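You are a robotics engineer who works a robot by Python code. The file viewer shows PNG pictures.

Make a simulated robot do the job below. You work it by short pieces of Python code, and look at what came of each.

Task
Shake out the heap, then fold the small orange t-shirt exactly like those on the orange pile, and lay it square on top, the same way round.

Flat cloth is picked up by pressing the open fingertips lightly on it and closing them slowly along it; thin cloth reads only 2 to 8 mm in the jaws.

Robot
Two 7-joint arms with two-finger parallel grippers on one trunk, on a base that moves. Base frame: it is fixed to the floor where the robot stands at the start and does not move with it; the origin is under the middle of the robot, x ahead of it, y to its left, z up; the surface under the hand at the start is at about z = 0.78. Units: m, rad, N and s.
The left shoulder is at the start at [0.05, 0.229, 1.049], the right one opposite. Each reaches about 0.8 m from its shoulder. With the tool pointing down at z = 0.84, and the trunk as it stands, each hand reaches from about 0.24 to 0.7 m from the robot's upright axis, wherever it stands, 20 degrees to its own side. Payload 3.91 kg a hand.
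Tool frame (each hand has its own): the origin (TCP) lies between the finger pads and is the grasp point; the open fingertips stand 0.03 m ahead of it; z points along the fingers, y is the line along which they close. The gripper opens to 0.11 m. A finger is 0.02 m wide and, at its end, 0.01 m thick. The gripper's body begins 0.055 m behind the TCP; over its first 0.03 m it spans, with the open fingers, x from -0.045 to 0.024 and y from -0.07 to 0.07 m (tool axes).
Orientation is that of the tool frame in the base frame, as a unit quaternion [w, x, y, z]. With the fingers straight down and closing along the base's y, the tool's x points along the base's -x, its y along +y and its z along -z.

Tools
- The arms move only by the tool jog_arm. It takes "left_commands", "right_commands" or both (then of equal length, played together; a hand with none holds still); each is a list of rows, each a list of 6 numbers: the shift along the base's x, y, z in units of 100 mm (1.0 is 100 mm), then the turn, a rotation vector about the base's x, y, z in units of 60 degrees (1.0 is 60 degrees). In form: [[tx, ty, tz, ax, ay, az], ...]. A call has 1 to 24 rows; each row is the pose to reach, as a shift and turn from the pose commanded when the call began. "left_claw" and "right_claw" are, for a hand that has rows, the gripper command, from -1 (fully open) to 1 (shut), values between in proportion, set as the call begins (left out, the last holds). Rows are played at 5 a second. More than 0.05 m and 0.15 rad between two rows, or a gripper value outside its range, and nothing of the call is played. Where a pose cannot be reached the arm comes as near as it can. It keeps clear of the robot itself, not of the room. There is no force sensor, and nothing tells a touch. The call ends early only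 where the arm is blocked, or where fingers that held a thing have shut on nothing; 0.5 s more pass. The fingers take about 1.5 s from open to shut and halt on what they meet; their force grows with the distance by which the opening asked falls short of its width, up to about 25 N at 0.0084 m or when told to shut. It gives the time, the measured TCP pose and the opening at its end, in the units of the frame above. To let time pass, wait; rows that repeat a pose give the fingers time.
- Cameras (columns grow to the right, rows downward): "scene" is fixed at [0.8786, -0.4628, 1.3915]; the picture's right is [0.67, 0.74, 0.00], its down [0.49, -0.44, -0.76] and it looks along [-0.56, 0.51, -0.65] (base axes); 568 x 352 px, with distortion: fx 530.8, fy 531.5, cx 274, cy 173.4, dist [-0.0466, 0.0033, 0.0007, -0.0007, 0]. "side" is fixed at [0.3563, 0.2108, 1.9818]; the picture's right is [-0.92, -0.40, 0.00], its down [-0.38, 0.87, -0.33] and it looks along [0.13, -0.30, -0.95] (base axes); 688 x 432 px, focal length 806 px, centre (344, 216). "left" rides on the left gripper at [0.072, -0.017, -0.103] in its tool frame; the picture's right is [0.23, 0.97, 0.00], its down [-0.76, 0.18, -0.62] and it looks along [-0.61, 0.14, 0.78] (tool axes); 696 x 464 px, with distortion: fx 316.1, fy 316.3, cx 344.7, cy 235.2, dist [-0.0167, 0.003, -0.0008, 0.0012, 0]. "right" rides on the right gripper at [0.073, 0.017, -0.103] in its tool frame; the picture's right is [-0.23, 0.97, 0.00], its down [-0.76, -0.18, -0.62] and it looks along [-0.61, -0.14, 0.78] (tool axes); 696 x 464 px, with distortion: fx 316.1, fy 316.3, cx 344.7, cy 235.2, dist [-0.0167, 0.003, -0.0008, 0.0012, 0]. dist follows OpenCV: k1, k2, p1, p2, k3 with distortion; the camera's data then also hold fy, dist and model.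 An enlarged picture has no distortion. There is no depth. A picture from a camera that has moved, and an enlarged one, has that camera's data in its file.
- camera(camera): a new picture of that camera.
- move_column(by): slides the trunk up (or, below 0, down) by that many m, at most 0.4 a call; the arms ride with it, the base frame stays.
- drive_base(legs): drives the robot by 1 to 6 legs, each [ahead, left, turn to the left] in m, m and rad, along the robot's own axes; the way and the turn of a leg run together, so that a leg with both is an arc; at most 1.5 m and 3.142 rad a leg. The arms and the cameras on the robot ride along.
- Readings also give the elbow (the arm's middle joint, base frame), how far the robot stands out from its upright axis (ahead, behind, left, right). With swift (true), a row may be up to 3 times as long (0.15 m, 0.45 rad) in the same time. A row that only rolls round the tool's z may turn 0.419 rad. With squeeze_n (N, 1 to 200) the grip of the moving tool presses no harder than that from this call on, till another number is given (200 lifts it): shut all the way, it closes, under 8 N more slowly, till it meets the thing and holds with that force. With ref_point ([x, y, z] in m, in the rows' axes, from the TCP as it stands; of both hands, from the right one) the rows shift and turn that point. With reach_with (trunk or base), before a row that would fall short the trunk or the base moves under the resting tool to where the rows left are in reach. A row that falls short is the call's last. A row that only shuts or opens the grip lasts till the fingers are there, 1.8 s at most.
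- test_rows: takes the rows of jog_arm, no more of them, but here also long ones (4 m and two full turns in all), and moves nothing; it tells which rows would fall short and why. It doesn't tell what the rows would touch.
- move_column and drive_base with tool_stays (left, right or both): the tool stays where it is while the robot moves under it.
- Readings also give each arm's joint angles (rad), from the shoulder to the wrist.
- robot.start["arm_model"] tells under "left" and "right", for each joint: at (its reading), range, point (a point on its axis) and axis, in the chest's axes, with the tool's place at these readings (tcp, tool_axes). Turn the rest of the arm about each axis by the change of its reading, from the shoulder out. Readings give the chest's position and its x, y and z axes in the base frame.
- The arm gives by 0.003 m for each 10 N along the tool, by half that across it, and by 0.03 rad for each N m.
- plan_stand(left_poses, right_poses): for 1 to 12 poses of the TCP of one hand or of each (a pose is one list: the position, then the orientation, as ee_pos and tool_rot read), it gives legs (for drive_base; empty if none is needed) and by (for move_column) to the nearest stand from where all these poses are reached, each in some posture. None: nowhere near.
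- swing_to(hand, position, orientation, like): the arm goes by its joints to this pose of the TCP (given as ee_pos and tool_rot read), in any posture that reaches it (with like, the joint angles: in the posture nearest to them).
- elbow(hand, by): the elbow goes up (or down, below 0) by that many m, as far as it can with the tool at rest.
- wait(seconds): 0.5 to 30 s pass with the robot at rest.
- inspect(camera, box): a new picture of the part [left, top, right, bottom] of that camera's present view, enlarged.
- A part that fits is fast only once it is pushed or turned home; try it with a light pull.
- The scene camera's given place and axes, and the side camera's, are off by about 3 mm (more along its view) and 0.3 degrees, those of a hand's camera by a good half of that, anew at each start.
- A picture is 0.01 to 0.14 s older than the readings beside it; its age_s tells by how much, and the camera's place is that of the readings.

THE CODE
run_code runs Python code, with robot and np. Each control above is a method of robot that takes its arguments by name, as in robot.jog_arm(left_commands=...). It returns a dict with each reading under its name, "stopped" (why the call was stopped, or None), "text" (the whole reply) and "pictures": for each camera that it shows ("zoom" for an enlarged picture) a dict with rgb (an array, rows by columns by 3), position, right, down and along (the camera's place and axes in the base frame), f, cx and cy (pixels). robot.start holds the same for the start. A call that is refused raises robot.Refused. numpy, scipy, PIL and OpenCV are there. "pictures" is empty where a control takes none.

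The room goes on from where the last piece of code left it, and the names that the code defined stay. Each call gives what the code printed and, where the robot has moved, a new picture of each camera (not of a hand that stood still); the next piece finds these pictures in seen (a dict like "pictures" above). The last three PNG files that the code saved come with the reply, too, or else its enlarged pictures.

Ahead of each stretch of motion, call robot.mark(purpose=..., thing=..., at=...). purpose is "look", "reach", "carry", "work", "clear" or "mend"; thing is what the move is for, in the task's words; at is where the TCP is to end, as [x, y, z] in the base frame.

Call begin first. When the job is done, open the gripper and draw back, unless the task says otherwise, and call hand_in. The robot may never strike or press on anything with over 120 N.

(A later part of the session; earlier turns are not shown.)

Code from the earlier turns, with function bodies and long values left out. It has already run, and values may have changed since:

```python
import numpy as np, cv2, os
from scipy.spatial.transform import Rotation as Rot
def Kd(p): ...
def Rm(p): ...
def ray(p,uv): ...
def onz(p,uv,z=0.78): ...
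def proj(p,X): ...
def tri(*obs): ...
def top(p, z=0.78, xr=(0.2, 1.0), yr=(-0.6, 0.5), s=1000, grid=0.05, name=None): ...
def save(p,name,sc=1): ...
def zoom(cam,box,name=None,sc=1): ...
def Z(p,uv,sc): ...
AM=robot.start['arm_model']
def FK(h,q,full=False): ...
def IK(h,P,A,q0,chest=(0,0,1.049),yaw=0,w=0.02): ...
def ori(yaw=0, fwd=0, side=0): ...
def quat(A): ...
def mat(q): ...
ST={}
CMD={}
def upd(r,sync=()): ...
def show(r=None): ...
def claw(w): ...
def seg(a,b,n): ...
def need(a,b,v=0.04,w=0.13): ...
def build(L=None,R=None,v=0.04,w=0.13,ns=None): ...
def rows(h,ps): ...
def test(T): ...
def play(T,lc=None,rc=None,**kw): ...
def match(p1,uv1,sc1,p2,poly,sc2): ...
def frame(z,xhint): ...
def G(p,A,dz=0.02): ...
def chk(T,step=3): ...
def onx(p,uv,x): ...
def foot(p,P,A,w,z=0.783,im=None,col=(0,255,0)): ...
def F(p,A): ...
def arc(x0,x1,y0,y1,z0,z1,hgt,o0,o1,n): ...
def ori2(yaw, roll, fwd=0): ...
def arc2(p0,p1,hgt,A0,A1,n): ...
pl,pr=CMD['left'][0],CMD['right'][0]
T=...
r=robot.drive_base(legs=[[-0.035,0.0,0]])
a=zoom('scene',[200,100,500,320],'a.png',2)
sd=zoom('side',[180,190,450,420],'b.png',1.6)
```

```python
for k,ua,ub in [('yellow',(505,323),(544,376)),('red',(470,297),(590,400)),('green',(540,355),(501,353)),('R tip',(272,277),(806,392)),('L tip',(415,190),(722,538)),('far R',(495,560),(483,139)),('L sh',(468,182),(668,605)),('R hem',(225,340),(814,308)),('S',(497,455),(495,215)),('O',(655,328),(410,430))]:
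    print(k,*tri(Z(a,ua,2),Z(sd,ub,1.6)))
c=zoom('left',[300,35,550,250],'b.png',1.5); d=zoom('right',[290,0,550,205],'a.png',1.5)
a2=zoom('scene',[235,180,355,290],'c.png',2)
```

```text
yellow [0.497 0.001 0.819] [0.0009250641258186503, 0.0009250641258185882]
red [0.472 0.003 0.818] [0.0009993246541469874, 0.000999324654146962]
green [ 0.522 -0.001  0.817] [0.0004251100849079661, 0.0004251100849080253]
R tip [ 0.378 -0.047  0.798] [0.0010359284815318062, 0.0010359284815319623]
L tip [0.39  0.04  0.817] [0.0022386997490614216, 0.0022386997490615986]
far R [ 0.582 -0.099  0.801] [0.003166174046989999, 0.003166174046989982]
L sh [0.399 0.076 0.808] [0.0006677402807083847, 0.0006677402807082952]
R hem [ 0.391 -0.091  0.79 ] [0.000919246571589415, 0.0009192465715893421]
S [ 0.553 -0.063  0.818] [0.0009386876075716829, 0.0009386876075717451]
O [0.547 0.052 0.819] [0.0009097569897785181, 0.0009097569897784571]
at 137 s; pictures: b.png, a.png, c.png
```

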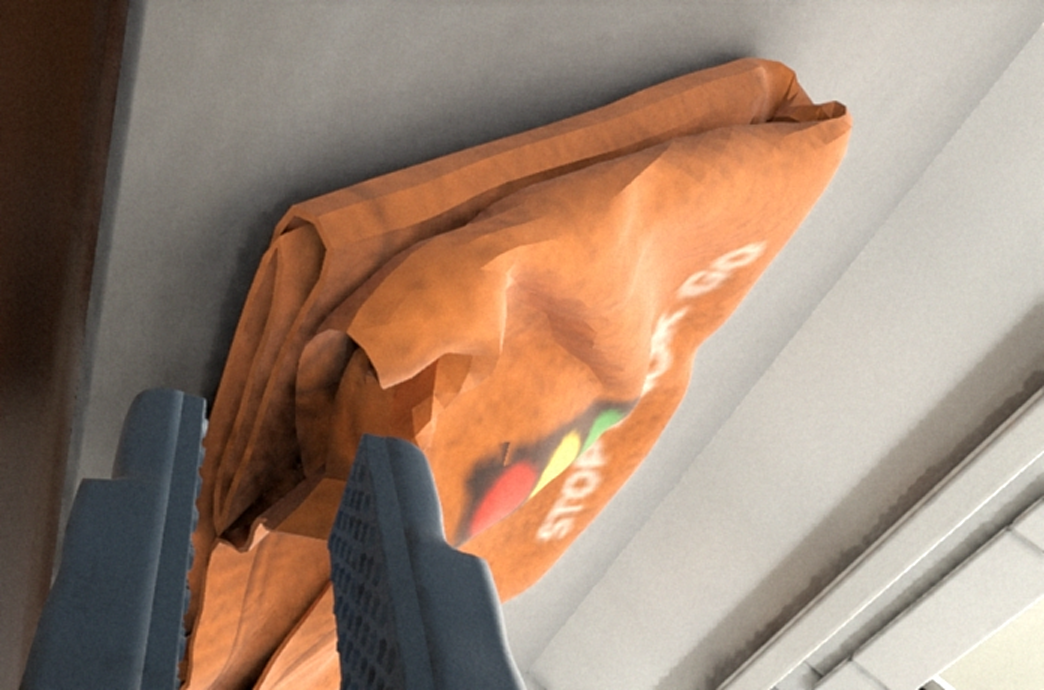

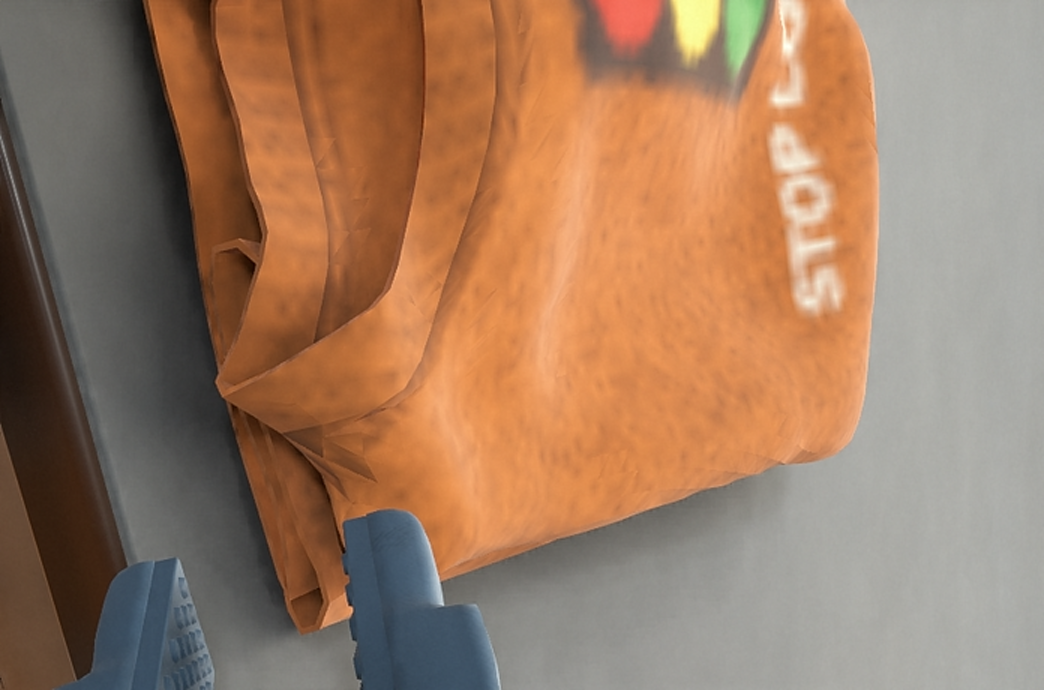

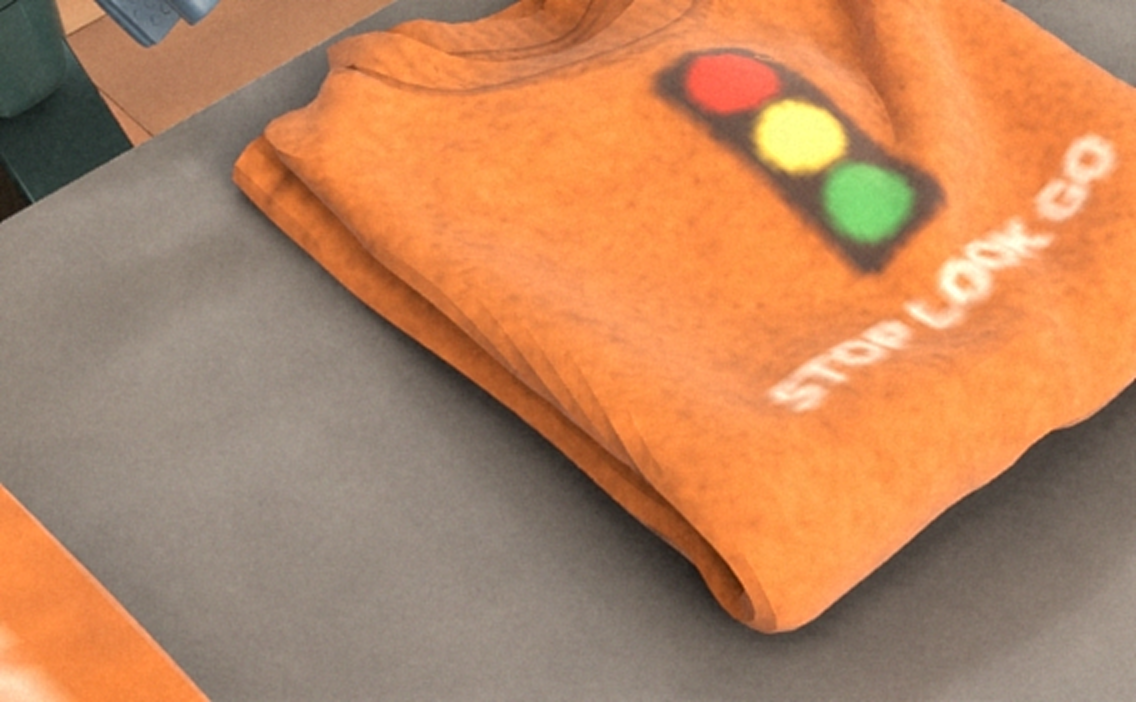

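```python
def Rz(d): return Rot.from_euler('z',d,degrees=True).as_matrix()
APL=ori(-180,0,-16); APR=ori(-180,0,16)
def pk(cx,cy,z,th,hw=0.060,pitch=0):
    R=Rz(th); Rp=Rot.from_euler('y',pitch,degrees=True).as_matrix()
    return (F(np.array([cx,cy,z])+R@np.array([0,hw,0]),R@Rp@APL),F(np.array([cx,cy,z])+R@np.array([0,-hw,0]),R@Rp@APR))
keys=[(0.42,-0.003,0.79,0),(0.46,-0.003,0.92,0),(0.50,-0.03,1.03,10),(0.51,-0.13,1.05,50),(0.509,-0.24,1.04,90),(0.509,-0.33,0.96,90),(0.509,-0.39,0.845,90)]
for base in [(0.08,-0.20,-10),(0.07,-0.19,-5)]:
  print(base)
  for h,i,q in (('left',0,np.array([1.75,1.0,-1.8,2.3,1.6,-1.3,-1.7])),('right',1,np.array([1.75,0.,-1.8,1.9,-1.5,1.1,1.7]))):
    for k in keys:
        p,A=pk(*k)[i]; q,e1,e2=IK(h,p,A,q,(base[0],base[1],1.049),np.radians(base[2]))
        print(h[0],k,q,round(e1,4),round(e2,3),Rz(base[2])@FK(h,q,True)[2][3]+[base[0],base[1],1.049])
T=build(L=[F((0.375,0.085,0.855),ori(-110,30,-18)),F((0.42,0.085,0.875),APL)],R=[F((0.37,-0.10,0.86),ori(-105,28,18)),F((0.42,-0.09,0.875),APR)],v=0.03,w=0.145); test(T); chk(T,4)
```

```text
(0.08, -0.2, -10)
l (0.42, -0.003, 0.79, 0) [ 1.679  1.69  -1.864  2.341  1.628 -1.243 -2.349] 0.0 0.0 [0.206 0.325 1.041]
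l (0.46, -0.003, 0.92, 0) [ 1.923  1.549 -1.627  2.176  1.938 -1.602 -2.294] 0.0 0.0 [0.248 0.317 1.057]
l (0.5, -0.03, 1.03, 10) [ 2.11   1.302 -1.522  1.965  2.076 -1.777 -1.995] 0.0 0.0 [0.305 0.291 1.102]
l (0.51, -0.13, 1.05, 50) [ 2.267  0.957 -1.577  2.116  2.038 -1.613 -0.878] 0.0 0.0 [0.358 0.229 1.174]
l (0.509, -0.24, 1.04, 90) [ 2.369  0.33  -1.717  1.873  2.049 -1.51   0.077] 0.0 0.0 [0.391 0.061 1.262]
l (0.509, -0.33, 0.96, 90) [ 2.231  0.027 -1.8    1.72   1.933 -1.362  0.198] 0.0 0.0 [ 0.411 -0.037  1.236]
l (0.509, -0.39, 0.845, 90) [ 2.029 -0.222 -1.956  1.558  1.778 -1.203  0.297] 0.0 0.0 [ 0.421 -0.115  1.174]
r (0.42, -0.003, 0.79, 0) [ 1.653 -0.171 -1.79   1.589 -1.49   1.057  1.566] 0.0 0.0 [ 0.399 -0.416  1.07 ]
r (0.46, -0.003, 0.92, 0) [ 1.818 -0.163 -1.559  1.411 -1.278  1.307  1.396] 0.0 0.0 [ 0.391 -0.416  1.123]
r (0.5, -0.03, 1.03, 10) [ 1.937 -0.209 -1.399  1.02  -1.144  1.602  0.969] 0.0 0.0 [ 0.378 -0.4    1.159]
r (0.51, -0.13, 1.05, 50) [ 1.942 -0.296 -1.379  0.522 -1.158  1.949 -0.069] 0.0001 0.0 [ 0.374 -0.374  1.158]
r (0.509, -0.24, 1.04, 90) [ 2.117 -0.36  -2.392  0.392 -0.344  1.977 -1.094] 0.0014 0.008 [ 0.358 -0.358  1.185]
r (0.509, -0.33, 0.96, 90) [ 2.174 -0.077 -2.45   0.925 -0.41   1.636 -1.153] 0.0 0.0 [ 0.354 -0.444  1.211]
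r (0.509, -0.39, 0.845, 90) [ 2.034  0.043 -2.536  1.092 -0.516  1.379 -1.211] 0.0 0.0 [ 0.37  -0.486  1.173]
(0.07, -0.19, -5)
l (0.42, -0.003, 0.79, 0) [ 1.679  1.469 -1.865  2.261  1.647 -1.208 -2.304] 0.0 0.0 [0.217 0.335 1.049]
l (0.46, -0.003, 0.92, 0) [ 1.921  1.351 -1.673  2.089  1.943 -1.532 -2.292] 0.0 0.0 [0.248 0.324 1.077]
l (0.5, -0.03, 1.03, 10) [ 2.106  1.132 -1.586  1.872  2.079 -1.696 -2.036] 0.0 0.0 [0.292 0.294 1.125]
l (0.51, -0.13, 1.05, 50) [ 2.276  0.809 -1.646  2.012  2.038 -1.525 -0.95 ] 0.0 0.0 [0.332 0.228 1.196]
l (0.509, -0.24, 1.04, 90) [ 2.391  0.203 -1.762  1.751  2.083 -1.444 -0.03 ] 0.0 0.0 [0.355 0.058 1.271]
l (0.509, -0.33, 0.96, 90) [ 2.261 -0.101 -1.834  1.583  1.995 -1.309  0.08 ] 0.0 0.0 [ 0.374 -0.038  1.24 ]
l (0.509, -0.39, 0.845, 90) [ 2.058 -0.358 -1.988  1.406  1.873 -1.157  0.166] 0.0 0.0 [ 0.383 -0.114  1.175]
r (0.42, -0.003, 0.79, 0) [ 1.667 -0.048 -1.808  1.664 -1.505  1.042  1.607] 0.0 0.0 [ 0.409 -0.415  1.074]
r (0.46, -0.003, 0.92, 0) [ 1.828 -0.033 -1.586  1.492 -1.274  1.291  1.43 ] 0.0 0.0 [ 0.4   -0.418  1.127]
r (0.5, -0.03, 1.03, 10) [ 1.935 -0.068 -1.432  1.122 -1.131  1.587  1.01 ] 0.0 0.0 [ 0.389 -0.407  1.161]
r (0.51, -0.13, 1.05, 50) [ 1.921 -0.115 -1.397  0.703 -1.139  1.927  0.016] 0.0 0.0 [ 0.39  -0.392  1.157]
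r (0.509, -0.24, 1.04, 90) [ 2.064 -0.127 -1.957  0.585 -0.771  1.977 -0.937] 0.0001 0.001 [ 0.376 -0.389  1.187]
r (0.509, -0.33, 0.96, 90) [ 2.022  0.199 -2.024  1.022 -0.848  1.751 -0.941] 0.0 0.0 [ 0.375 -0.49   1.175]
r (0.509, -0.39, 0.845, 90) [ 1.875  0.349 -2.118  1.168 -0.967  1.536 -1.005] 0.0 0.0 [ 0.377 -0.537  1.128]
14 rows: every row is in reach
l 0 [0.353 0.073 0.841] [ 1.538  1.15  -1.893  2.483  0.512 -1.    -0.072] 0.0042 0.01 elb [0.154 0.409 1.039]
l 4 [0.366 0.094 0.882] [ 1.781  1.208 -1.839  2.352  1.241 -0.971 -0.794] 0.0 0.0 elb [0.137 0.417 1.071]
l 8 [0.39  0.094 0.892] [ 1.803  1.11  -1.799  2.115  1.645 -1.044 -1.551] 0.0 0.0 elb [0.163 0.403 1.081]
l 12 [0.414 0.093 0.901] [ 1.796  0.947 -1.754  1.861  1.861 -1.265 -2.152] 0.0 0.0 elb [0.204 0.374 1.09 ]
l 13 [0.42  0.093 0.904] [ 1.795  0.901 -1.747  1.798  1.888 -1.327 -2.284] 0.0 0.0 elb [0.214 0.365 1.093]
r 0 [ 0.343 -0.095  0.847] [ 1.776  0.347 -2.025  2.321 -2.538  1.257  0.691] 0.0 0.0 elb [ 0.304 -0.412  1.102]
r 4 [ 0.363 -0.108  0.887] [ 1.838  0.486 -1.827  2.182 -1.967  1.125  0.658] 0.0 0.0 elb [ 0.285 -0.452  1.12 ]
r 8 [ 0.388 -0.104  0.894] [ 1.798  0.439 -1.737  1.943 -1.647  1.203  0.893] 0.0 0.0 elb [ 0.293 -0.438  1.112]
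r 12 [ 0.414 -0.099  0.902] [ 1.745  0.406 -1.675  1.696 -1.386  1.261  1.143] 0.0 0.0 elb [ 0.299 -0.428  1.099]
r 13 [ 0.42  -0.098  0.904] [ 1.731  0.4   -1.663  1.637 -1.328  1.27   1.211] 0.0 0.0 elb [ 0.3   -0.426  1.095]
at 137 s; pictures: scene, side
```

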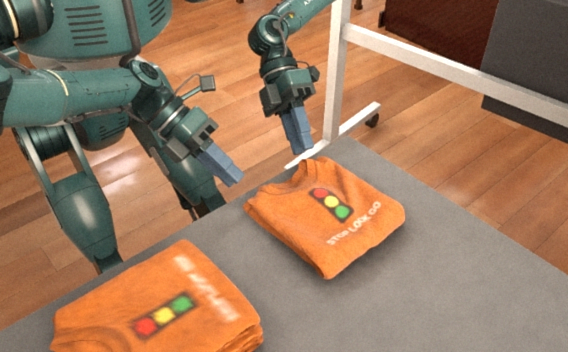

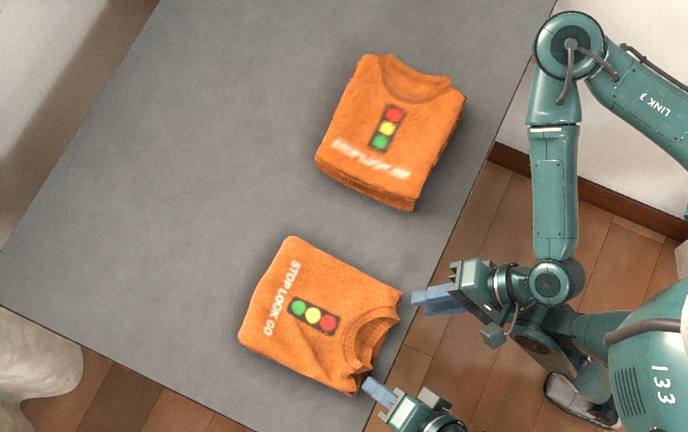

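```python
print(CMD)
pz=zoom('side',[180,190,450,420],name='a.png')
pz2=zoom('scene',[200,100,500,320],name='b.png')
pz3=zoom('side',[295,35,485,225],name='c.png')
```

```text
{'left': (array([0.351, 0.067, 0.829]), array([[ 0.186,  0.674,  0.715],
       [ 0.965,  0.01 , -0.261],
       [-0.183,  0.739, -0.649]])), 'right': (array([ 0.338, -0.09 ,  0.834]), array([[-0.204,  0.684,  0.7  ],
       [ 0.951, -0.03 ,  0.307],
       [ 0.231,  0.729, -0.644]]))}
at 137 s; pictures: a.png, b.png, c.png
```

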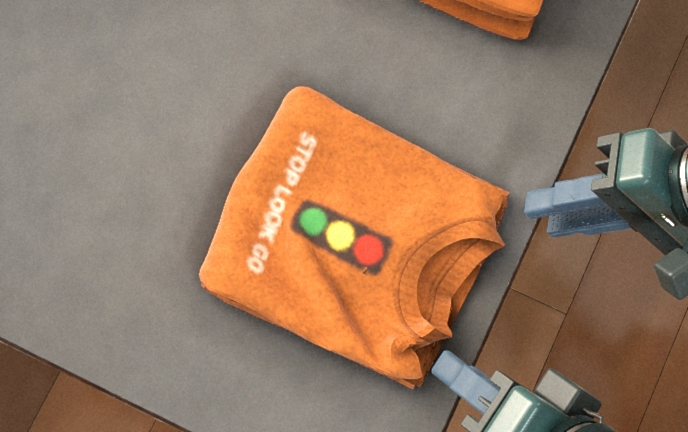

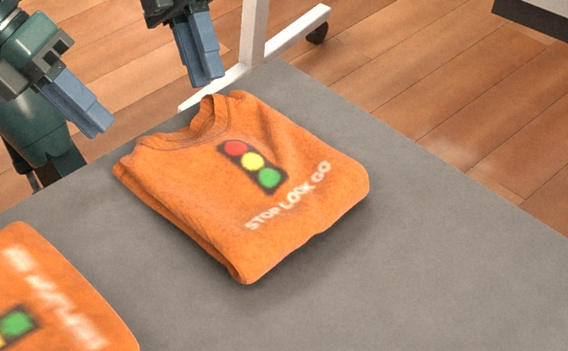

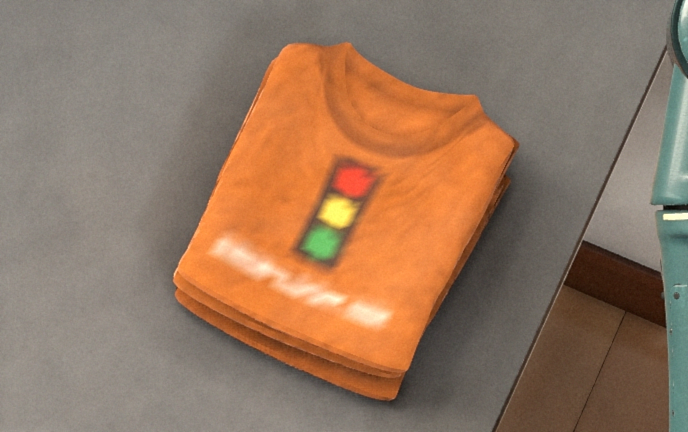

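```python
print(len(T['left']), T['left'][-1][0], T['right'][-1][0])
for h in T:
    print(h, np.array([p+0.03*A[:,2] for p,A in T[h]]).round(3)[::2].tolist())
test(T)
```

```text
14 [0.42  0.093 0.904] [ 0.42  -0.098  0.904]
left [[0.373, 0.065, 0.821], [0.375, 0.078, 0.843], [0.38, 0.084, 0.857], [0.389, 0.083, 0.861], [0.397, 0.083, 0.865], [0.406, 0.083, 0.869], [0.415, 0.084, 0.873]]
right [[0.362, -0.086, 0.826], [0.368, -0.095, 0.848], [0.375, -0.1, 0.861], [0.386, -0.099, 0.863], [0.395, -0.097, 0.866], [0.405, -0.095, 0.869], [0.415, -0.092, 0.873]]
14 rows: every row is in reach
at 137 s; pictures: scene, side
```

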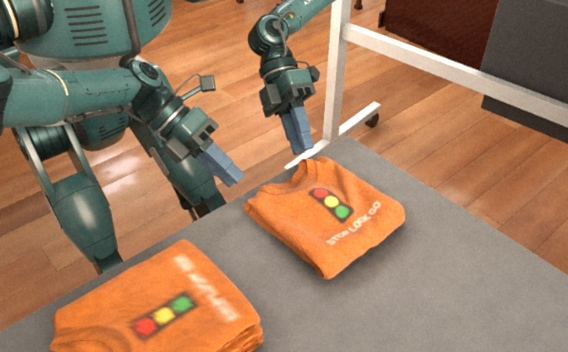

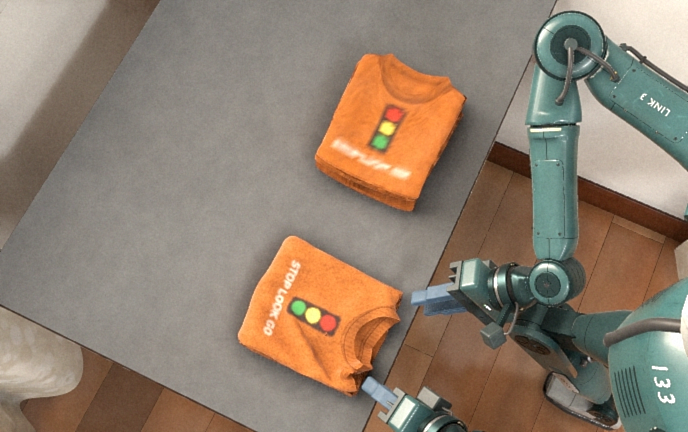

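```python
robot.mark(purpose='reach',thing='folded small orange t-shirt',at=[0.42,0.093,0.904])
r=play(T,lc=claw(0.042),rc=claw(0.042))
```

```text
t 140.5 stopped None base [-0.042, -0.0984, -0.0] chest [-0.0392, -0.0949, 1.0491] out [0.56, 0.3, 0.53, 0.39]
  left [0.42  0.094 0.905] z [-0.006 -0.279 -0.96 ] y [-0.001 -0.96   0.279] open 0.0422 q [ 1.838  0.894 -1.799  1.791  1.92  -1.306 -2.302] elb [0.213 0.364 1.1  ]
  right [ 0.419 -0.098  0.903] z [-0.004  0.275 -0.961] y [ 0.001 -0.961 -0.275] open 0.0418 q [ 1.738  0.401 -1.67   1.639 -1.318  1.267  1.21 ] elb [ 0.301 -0.426  1.096]
at 140 s; pictures: scene, right, left, side
```

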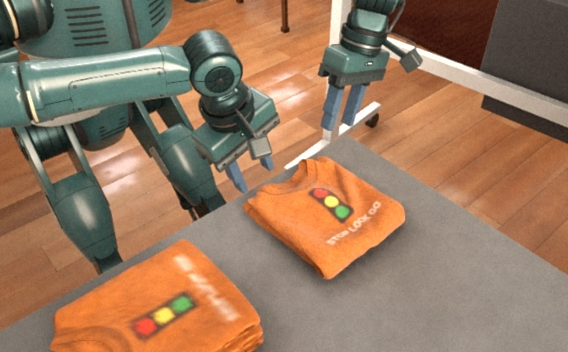

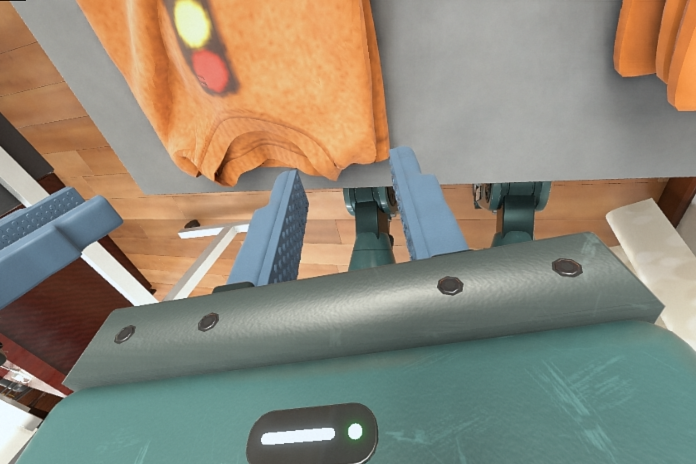

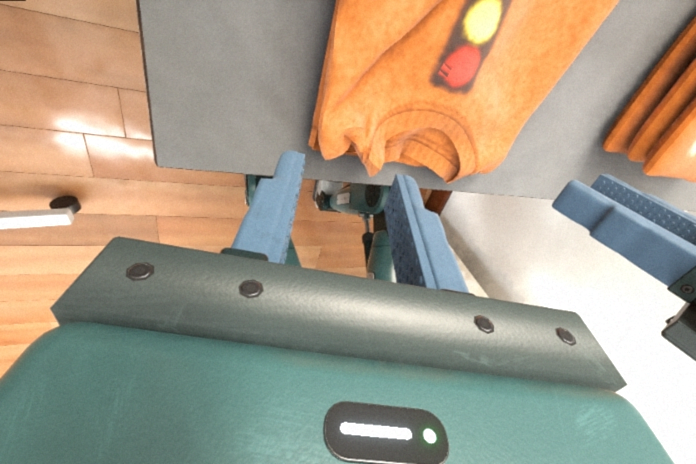

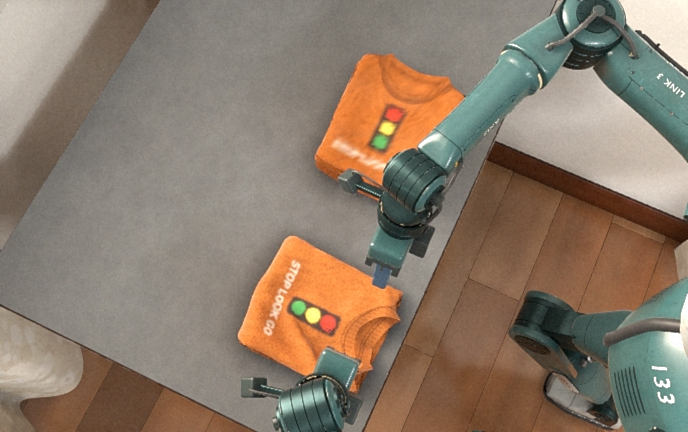

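```python
hovL=seen['left']; hovR=seen['right']
am=robot.start['arm_model']
for h in am:
    print(h,[ (np.round(j['range'],2).tolist()) for j in am[h]['joints']] if 'joints' in am[h] else am[h].keys())
zl=zoom('left',[270,0,470,200],name='a.png')
zr=zoom('right',[260,20,460,220],name='b.png')
```

```text
left dict_keys(['at', 'range', 'point', 'axis', 'slides', 'tcp', 'tool_axes'])
right dict_keys(['at', 'range', 'point', 'axis', 'slides', 'tcp', 'tool_axes'])
at 140 s; pictures: a.png, b.png
```

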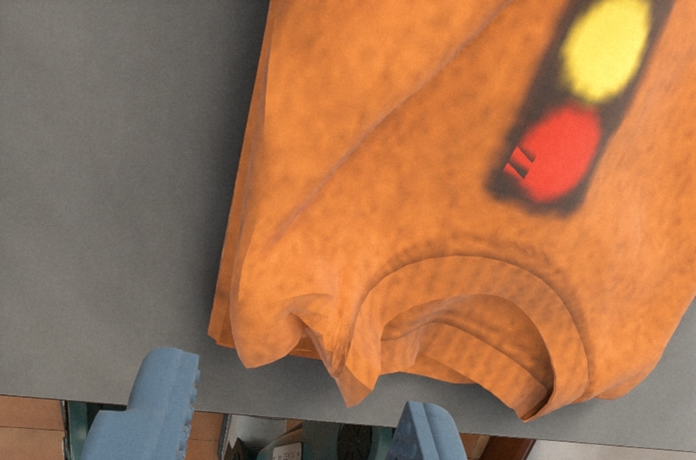

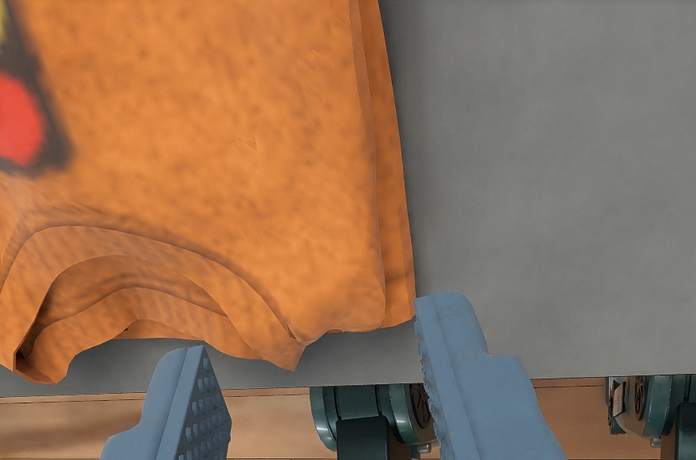

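```python
print(AM['left']['range'], AM['right']['range'])
def pk2(cx,cy,z,th,hw=0.060,lL=16,lR=16,pitch=0):
    R=Rz(th); Rp=Rot.from_euler('y',pitch,degrees=True).as_matrix()
    return (F(np.array([cx,cy,z])+R@np.array([0,hw,0]),R@Rp@ori(-180,0,-lL)),F(np.array([cx,cy,z])+R@np.array([0,-hw,0]),R@Rp@ori(-180,0,lR)))
keys=[pk2(0.42,-0.003,0.79,0),pk2(0.45,-0.003,0.90,0),pk2(0.48,-0.02,0.985,5),pk2(0.48,-0.07,1.0,35,lL=19,lR=13),pk2(0.49,-0.13,1.005,70,lL=22,lR=10),pk2(0.509,-0.19,1.005,90,lL=22,lR=10),pk2(0.509,-0.28,0.97,90,lL=20,lR=12),pk2(0.509,-0.35,0.91,90),pk2(0.509,-0.39,0.845,90)]
def evalstand(bx,by,hd,dz=0,keys=keys,verb=False):
    out={}
    for k,h in enumerate(('left','right')):
        q=np.array(ST[h+'_joint angles']); rg=np.array(AM[h]['range'])
        c0=np.array(ST['chest position']); c1=np.array([bx,by,1.049+dz]); y1=np.radians(hd)
        for s in np.linspace(0,1,5)[1:]:
            q,e1,e2=IK(h,CMD[h][0],CMD[h][1],q,c0+(c1-c0)*s,yaw=y1*s)
        cur=CMD[h]; worst=0; mm=9; ey=9; m4=9
        for key in keys:
            for p,A in seg(cur,key[k],3):
                q,e1,e2=IK(h,p,A,q,c1,yaw=y1); worst=max(worst,e1+e2*0.1)
                mg=np.minimum(q-rg[:,0],rg[:,1]-q); 
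                if mg.min()<mm: mm=mg.min(); jj=mg.argmin()
                el=Rot.from_euler('z',y1).as_matrix()@FK(h,q,True)[2][3]+c1; ey=min(ey,el[1])
            cur=key[k]
            if verb: print(h,p.round(3),q.round(2),round(e1,4),el.round(3))
        out[h]=(round(worst,4),round(mm,2),int(jj)+1,round(ey,2))
    return out
for st in [(0.08,-0.20,-10,0),(0.07,-0.19,-5,0),(0.08,-0.17,-5,0),(0.10,-0.17,0,0),(0.10,-0.20,0,0),(0.08,-0.17,-5,0.08),(0.10,-0.20,0,0.08),(0.10,-0.14,-10,0),(0.10,-0.14,-10,0.08)]:
    print(st,evalstand(*st))
```

```text
[[-1.15192, 2.96706], [-0.40143, 2.56563], [-2.56563, 2.56563], [0.03491, 2.51327], [-2.86234, 2.86234], [-2.00713, 2.00713], [-3.00197, 3.00197]] [[-1.15192, 2.96706], [-0.40143, 2.56563], [-2.56563, 2.56563], [0.03491, 2.51327], [-2.86234, 2.86234], [-2.00713, 2.00713], [-3.00197, 3.00197]]
(0.08, -0.2, -10, 0) {'left': (np.float64(0.0), np.float64(0.13), 4, np.float64(-0.11)), 'right': (np.float64(0.0), np.float64(0.05), 6, np.float64(-0.55))}
(0.07, -0.19, -5, 0) {'left': (np.float64(0.0), np.float64(0.07), 2, np.float64(-0.11)), 'right': (np.float64(0.0), np.float64(0.06), 6, np.float64(-0.56))}
(0.08, -0.17, -5, 0) {'left': (np.float64(0.0), np.float64(0.03), 2, np.float64(-0.1)), 'right': (np.float64(0.0), np.float64(0.06), 6, np.float64(-0.56))}
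(0.1, -0.17, 0, 0) {'left': (np.float64(0.0155), np.float64(0.03), 2, np.float64(-0.07)), 'right': (np.float64(0.0), np.float64(0.06), 6, np.float64(-0.58))}
(0.1, -0.2, 0, 0) {'left': (np.float64(0.0001), np.float64(0.03), 2, np.float64(-0.1)), 'right': (np.float64(0.0), np.float64(0.07), 6, np.float64(-0.6))}
(0.08, -0.17, -5, 0.08) {'left': (np.float64(0.0), np.float64(0.03), 2, np.float64(-0.1)), 'right': (np.float64(0.0), np.float64(0.2), 6, np.float64(-0.55))}
(0.1, -0.2, 0, 0.08) {'left': (np.float64(0.0001), np.float64(0.03), 2, np.float64(-0.1)), 'right': (np.float64(0.0), np.float64(0.22), 6, np.float64(-0.59))}
(0.1, -0.14, -10, 0) {'left': (np.float64(0.0001), np.float64(0.03), 2, np.float64(-0.1)), 'right': (np.float64(0.0), np.float64(0.05), 6, np.float64(-0.54))}
(0.1, -0.14, -10, 0.08) {'left': (np.float64(0.0069), np.float64(0.03), 4, np.float64(-0.1)), 'right': (np.float64(0.0), np.float64(0.2), 6, np.float64(-0.54))}
at 140 s; pictures: none, as the robot has not moved
```

```python
def leg_to(x,y,hd):
    bx,by,h0=ST['robot x, y, heading']; th=np.radians(hd)-h0
    d=np.array([[np.cos(h0),np.sin(h0)],[-np.sin(h0),np.cos(h0)]])@np.array([x-bx,y-by])
    M=np.eye(2) if abs(th)<1e-4 else np.array([[np.sin(th)/th,-(1-np.cos(th))/th],[(1-np.cos(th))/th,np.sin(th)/th]])
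    a=np.linalg.solve(M,d); return [float(a[0]),float(a[1]),float(th)]
lg=leg_to(0.07,-0.195,-8); print(lg)
robot.mark(purpose='reach',thing='folded small orange t-shirt',at=[0.42,0.093,0.904])
r=robot.drive_base(legs=[lg],tool_stays='both'); upd(r,('left','right')); show(r); print(r['text'][:400])
```

```text
[0.11856193494070323, -0.0886239350393005, -0.13962634015954636]
t 144.2 stopped None base [0.073, -0.1909, -0.133] chest [0.0739, -0.1917, 1.0501] out [0.44, 0.3, 0.6, 0.3]
  left [0.421 0.093 0.904] z [-0.004 -0.279 -0.96 ] y [-0.001 -0.96   0.279] open 0.0422 q [ 1.885  1.655 -1.731  2.271  1.855 -1.511 -2.377] elb [0.193 0.336 1.045]
  right [ 0.42  -0.099  0.904] z [-0.003  0.275 -0.961] y [ 0.004 -0.961 -0.275] open 0.0418 q [ 1.785  0.007 -1.653  1.712 -1.36   1.183  1.543] elb [ 0.395 -0.45   1.114]
time: 144.2
left_ee_pos: [0.4209, 0.0929, 0.9041]
left_tool_rot: [0.141, 0.99, -0.001, -0.002]
left_opening: 0.0422
left_joint angles: [1.885, 1.655, -1.731, 2.271, 1.855, -1.511, -2.377]
left_elbow: [0.1932, 0.336, 1.045]
right_ee_pos: [0.4205, -0.0991, 0.9036]
right_tool_rot: [-0.139, 0.99, 0.002, -0.001]
right_opening: 0.0418
right_joint angles: [1.785, 0.007, -1.653, 1.712, -1.36, 1.183, 1.543
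at 144 s; pictures: scene, side
```

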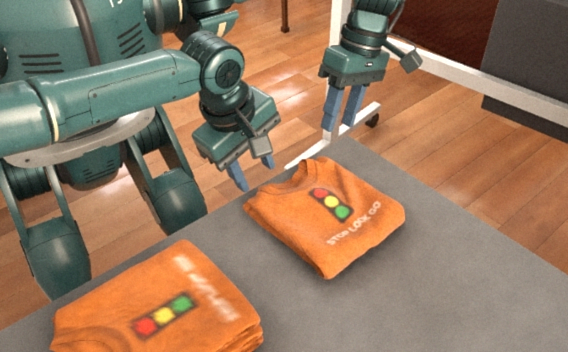

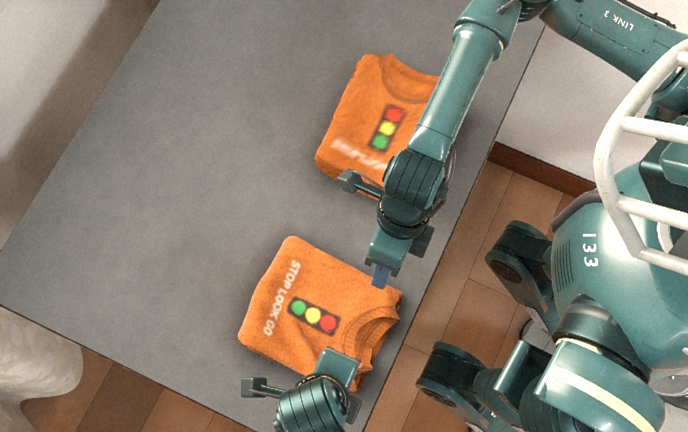

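```python
for z in (0.785,0.795,0.805):
    print('z',z)
    print(' R low',[onz(zr,uv,z).round(4).tolist() for uv in [(415,322),(410,240),(400,150)]])
    print(' R up ',[onz(zr,uv,z).round(4).tolist() for uv in [(384,322),(378,240),(371,150)]])
    print(' L low',[onz(zl,uv,z).round(4).tolist() for uv in [(209,338),(222,270),(238,180)]])
    print(' L up ',[onz(zl,uv,z).round(4).tolist() for uv in [(243,365),(232,300),(247,200)]])
tl=top(hovL,0.79,(0.35,0.55),(-0.02,0.14),s=3000,grid=0.02,name='a.png')
tr=top(hovR,0.79,(0.35,0.55),(-0.14,0.02),s=3000,grid=0.02,name='b.png')
```

```text
z 0.785
 R low [[0.3843, -0.0908, 0.785], [0.4114, -0.0931, 0.785], [0.437, -0.0941, 0.785]]
 R up  [[0.3853, -0.0806, 0.785], [0.4126, -0.0834, 0.785], [0.4383, -0.0859, 0.785]]
 L low [[0.3942, 0.0807, 0.785], [0.4164, 0.0801, 0.785], [0.4422, 0.0799, 0.785]]
 L up  [[0.3857, 0.0676, 0.785], [0.4075, 0.0754, 0.785], [0.4373, 0.0763, 0.785]]
z 0.795
 R low [[0.3894, -0.0932, 0.795], [0.4152, -0.0955, 0.795], [0.4396, -0.0964, 0.795]]
 R up  [[0.3903, -0.0835, 0.795], [0.4164, -0.0862, 0.795], [0.4408, -0.0886, 0.795]]
 L low [[0.3987, 0.0833, 0.795], [0.42, 0.0828, 0.795], [0.4445, 0.0826, 0.795]]
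 L up  [[0.3907, 0.0709, 0.795], [0.4115, 0.0783, 0.795], [0.4399, 0.0791, 0.795]]
z 0.805
 R low [[0.3945, -0.0957, 0.805], [0.419, -0.0978, 0.805], [0.4422, -0.0987, 0.805]]
 R up  [[0.3953, -0.0864, 0.805], [0.4201, -0.089, 0.805], [0.4434, -0.0913, 0.805]]
 L low [[0.4033, 0.086, 0.805], [0.4235, 0.0855, 0.805], [0.4469, 0.0853, 0.805]]
 L up  [[0.3956, 0.0742, 0.805], [0.4154, 0.0812, 0.805], [0.4425, 0.082, 0.805]]
at 144 s; pictures: a.png, b.png
```

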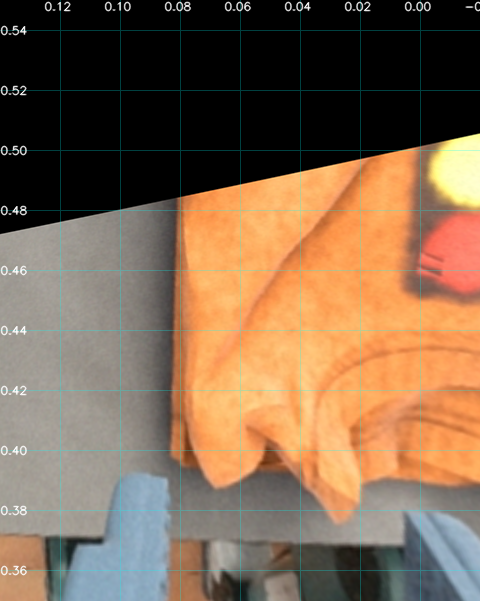

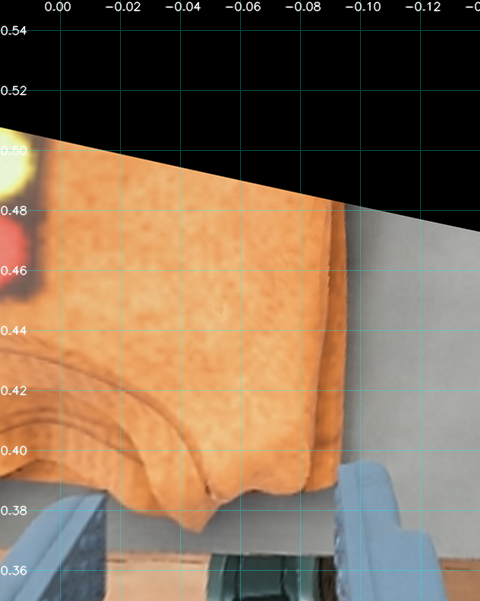

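```python
def side_pose(h,x,yc,w,lean,zlow):
    s=1 if h=='left' else -1
    z=zlow+(w/2+0.01)*np.sin(np.radians(lean))
    return F((x,yc,z),ori(-180,0,-s*lean))
xL,xR=0.421,0.417; zL,zR=0.7805,0.7825
gL=side_pose('left',xL,0.0650,0.040,12,zL); gR=side_pose('right',xR,-0.0770,0.040,12,zR)
aL=(gL[0]+[0,0.004,0.035],gL[1]); aR=(gR[0]+[0,-0.004,0.035],gR[1])
T=build(L=[aL,gL],R=[aR,gR],v=[0.02,0.009])
test(T); print(gL[0],gR[0])
# whole carry, tested from here
kk=[(gL,gR)]+[pk2(0.45,-0.006,0.90,0,hw=0.0615),pk2(0.48,-0.02,0.985,5,hw=0.0615),pk2(0.48,-0.07,1.0,35,hw=0.0615,lL=19,lR=13),pk2(0.49,-0.13,1.005,70,hw=0.0615,lL=22,lR=10),pk2(0.509,-0.19,1.005,90,hw=0.0615,lL=22,lR=10),pk2(0.509,-0.28,0.97,90,hw=0.0615,lL=20,lR=12),pk2(0.509,-0.35,0.91,90,hw=0.0615),pk2(0.509,-0.39,0.845,90,hw=0.0615)]
T2=build(L=[k[0] for k in kk],R=[k[1] for k in kk]); test(T2)
```

```text
7 rows: every row is in reach
[0.421 0.071 0.816] [ 0.417 -0.083  0.818]
30 rows: every row is in reach
at 144 s; pictures: scene, side
```

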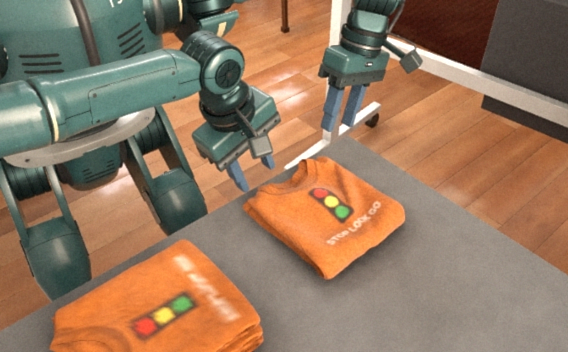

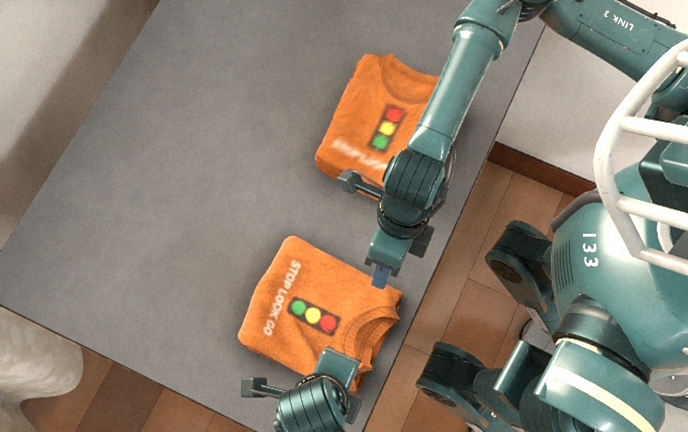

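```python
gL=side_pose('left',xL,0.0650,0.042,12,zL); gR=side_pose('right',xR,-0.0770,0.042,12,zR)
aL=(gL[0]+[0,0.004,0.035],gL[1]); aR=(gR[0]+[0,-0.004,0.035],gR[1])
T=build(L=[aL,gL],R=[aR,gR],v=[0.02,0.009])
robot.mark(purpose='reach',thing='folded small orange t-shirt',at=gL[0].round(3).tolist())
r=play(T)
print(np.array(r['left_ee_pos'])-gL[0],np.array(r['right_ee_pos'])-gR[0])
zl=zoom('left',[240,50,480,230],name='a.png'); zr=zoom('right',[230,50,470,230],name='b.png')
zs=zoom('scene',[200,100,440,290],name='c.png')
```

```text
t 146.7 stopped None base [0.0731, -0.1909, -0.133] chest [0.0739, -0.1917, 1.0501] out [0.43, 0.3, 0.6, 0.3]
  left [0.42  0.071 0.817] z [-0.003 -0.211 -0.978] y [-0.006 -0.977  0.211] open 0.0422 q [ 1.677  1.557 -1.868  2.311  1.583 -1.267 -2.276] elb [0.222 0.332 1.047]
  right [ 0.416 -0.083  0.819] z [ 0.     0.205 -0.979] y [-0.002 -0.979 -0.205] open 0.0418 q [ 1.676 -0.115 -1.805  1.634 -1.484  1.114  1.59 ] elb [ 0.401 -0.413  1.078]
[-0.001 -0.     0.   ] [-0.001  0.001  0.001]
at 147 s; pictures: scene, right, left, side, a.png, b.png, c.png
```

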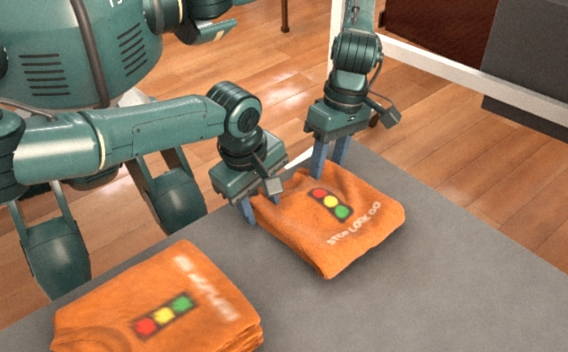

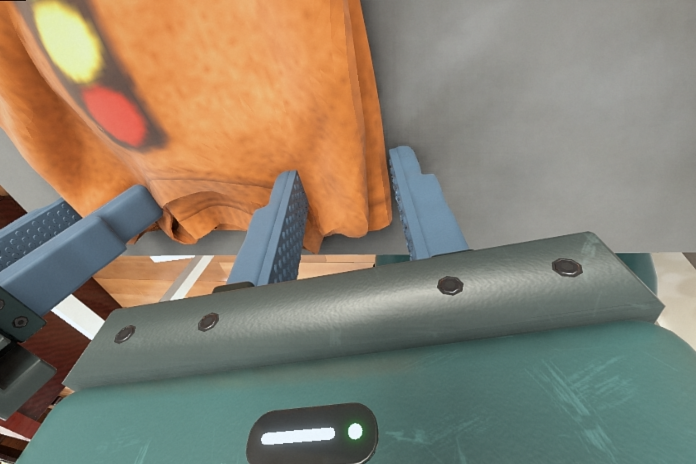

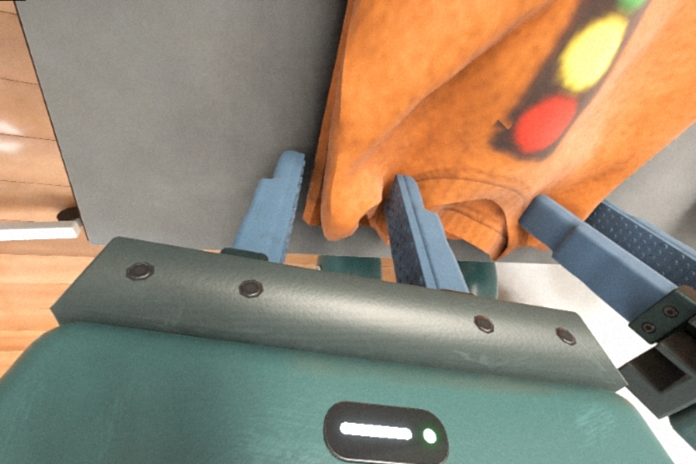

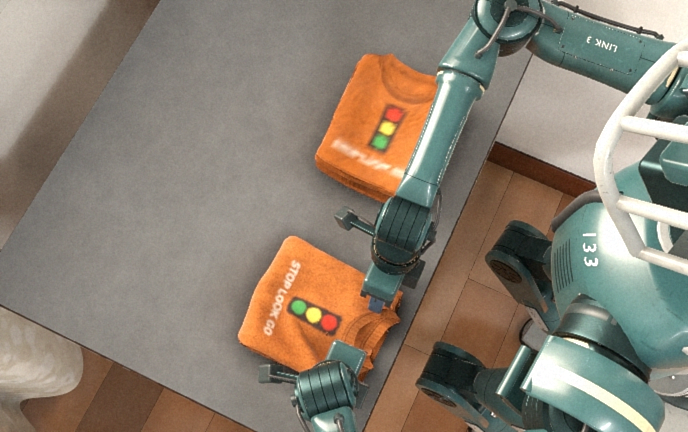

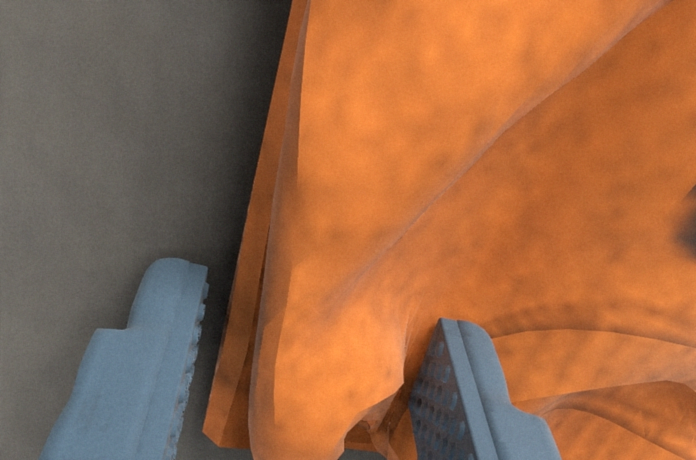

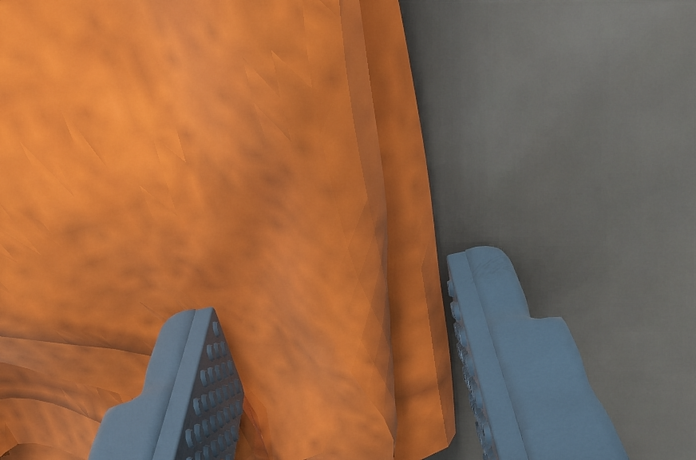

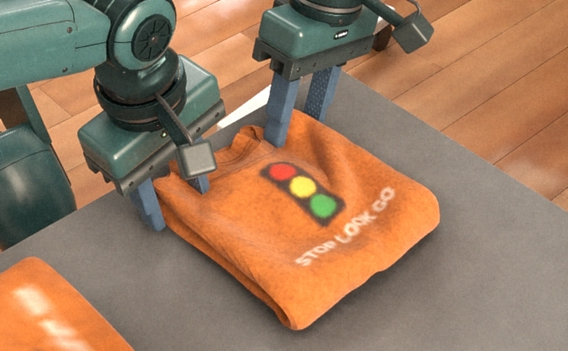

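```python
def unz(box,uv,W=696):
    s=(box[2]-box[0])/W; return (box[0]+uv[0]*s,box[1]+uv[1]*s)
print(tri((hovR,(387.3,160.0)),(zr,(452,442))))
print(tri((hovL,(310.5,146.0)),(zl,(204,433))))
for h in('left','right'): print(h, ST[h+'_ee_pos'], CMD[h][0].round(4).tolist())
save(hovR,'a.png',2); save(hovL,'b.png',2)
```

```text
(array([ 0.382, -0.09 ,  0.778]), [0.002297995354033075, 0.0022979953540330665])
(array([0.396, 0.08 , 0.787]), [0.00016686143301375425, 0.00016686143301368025])
left [0.4202, 0.0708, 0.8166] [0.421, 0.0712, 0.8163]
right [0.4164, -0.0826, 0.8189] [0.417, -0.0832, 0.8183]
at 147 s; pictures: a.png, b.png
```

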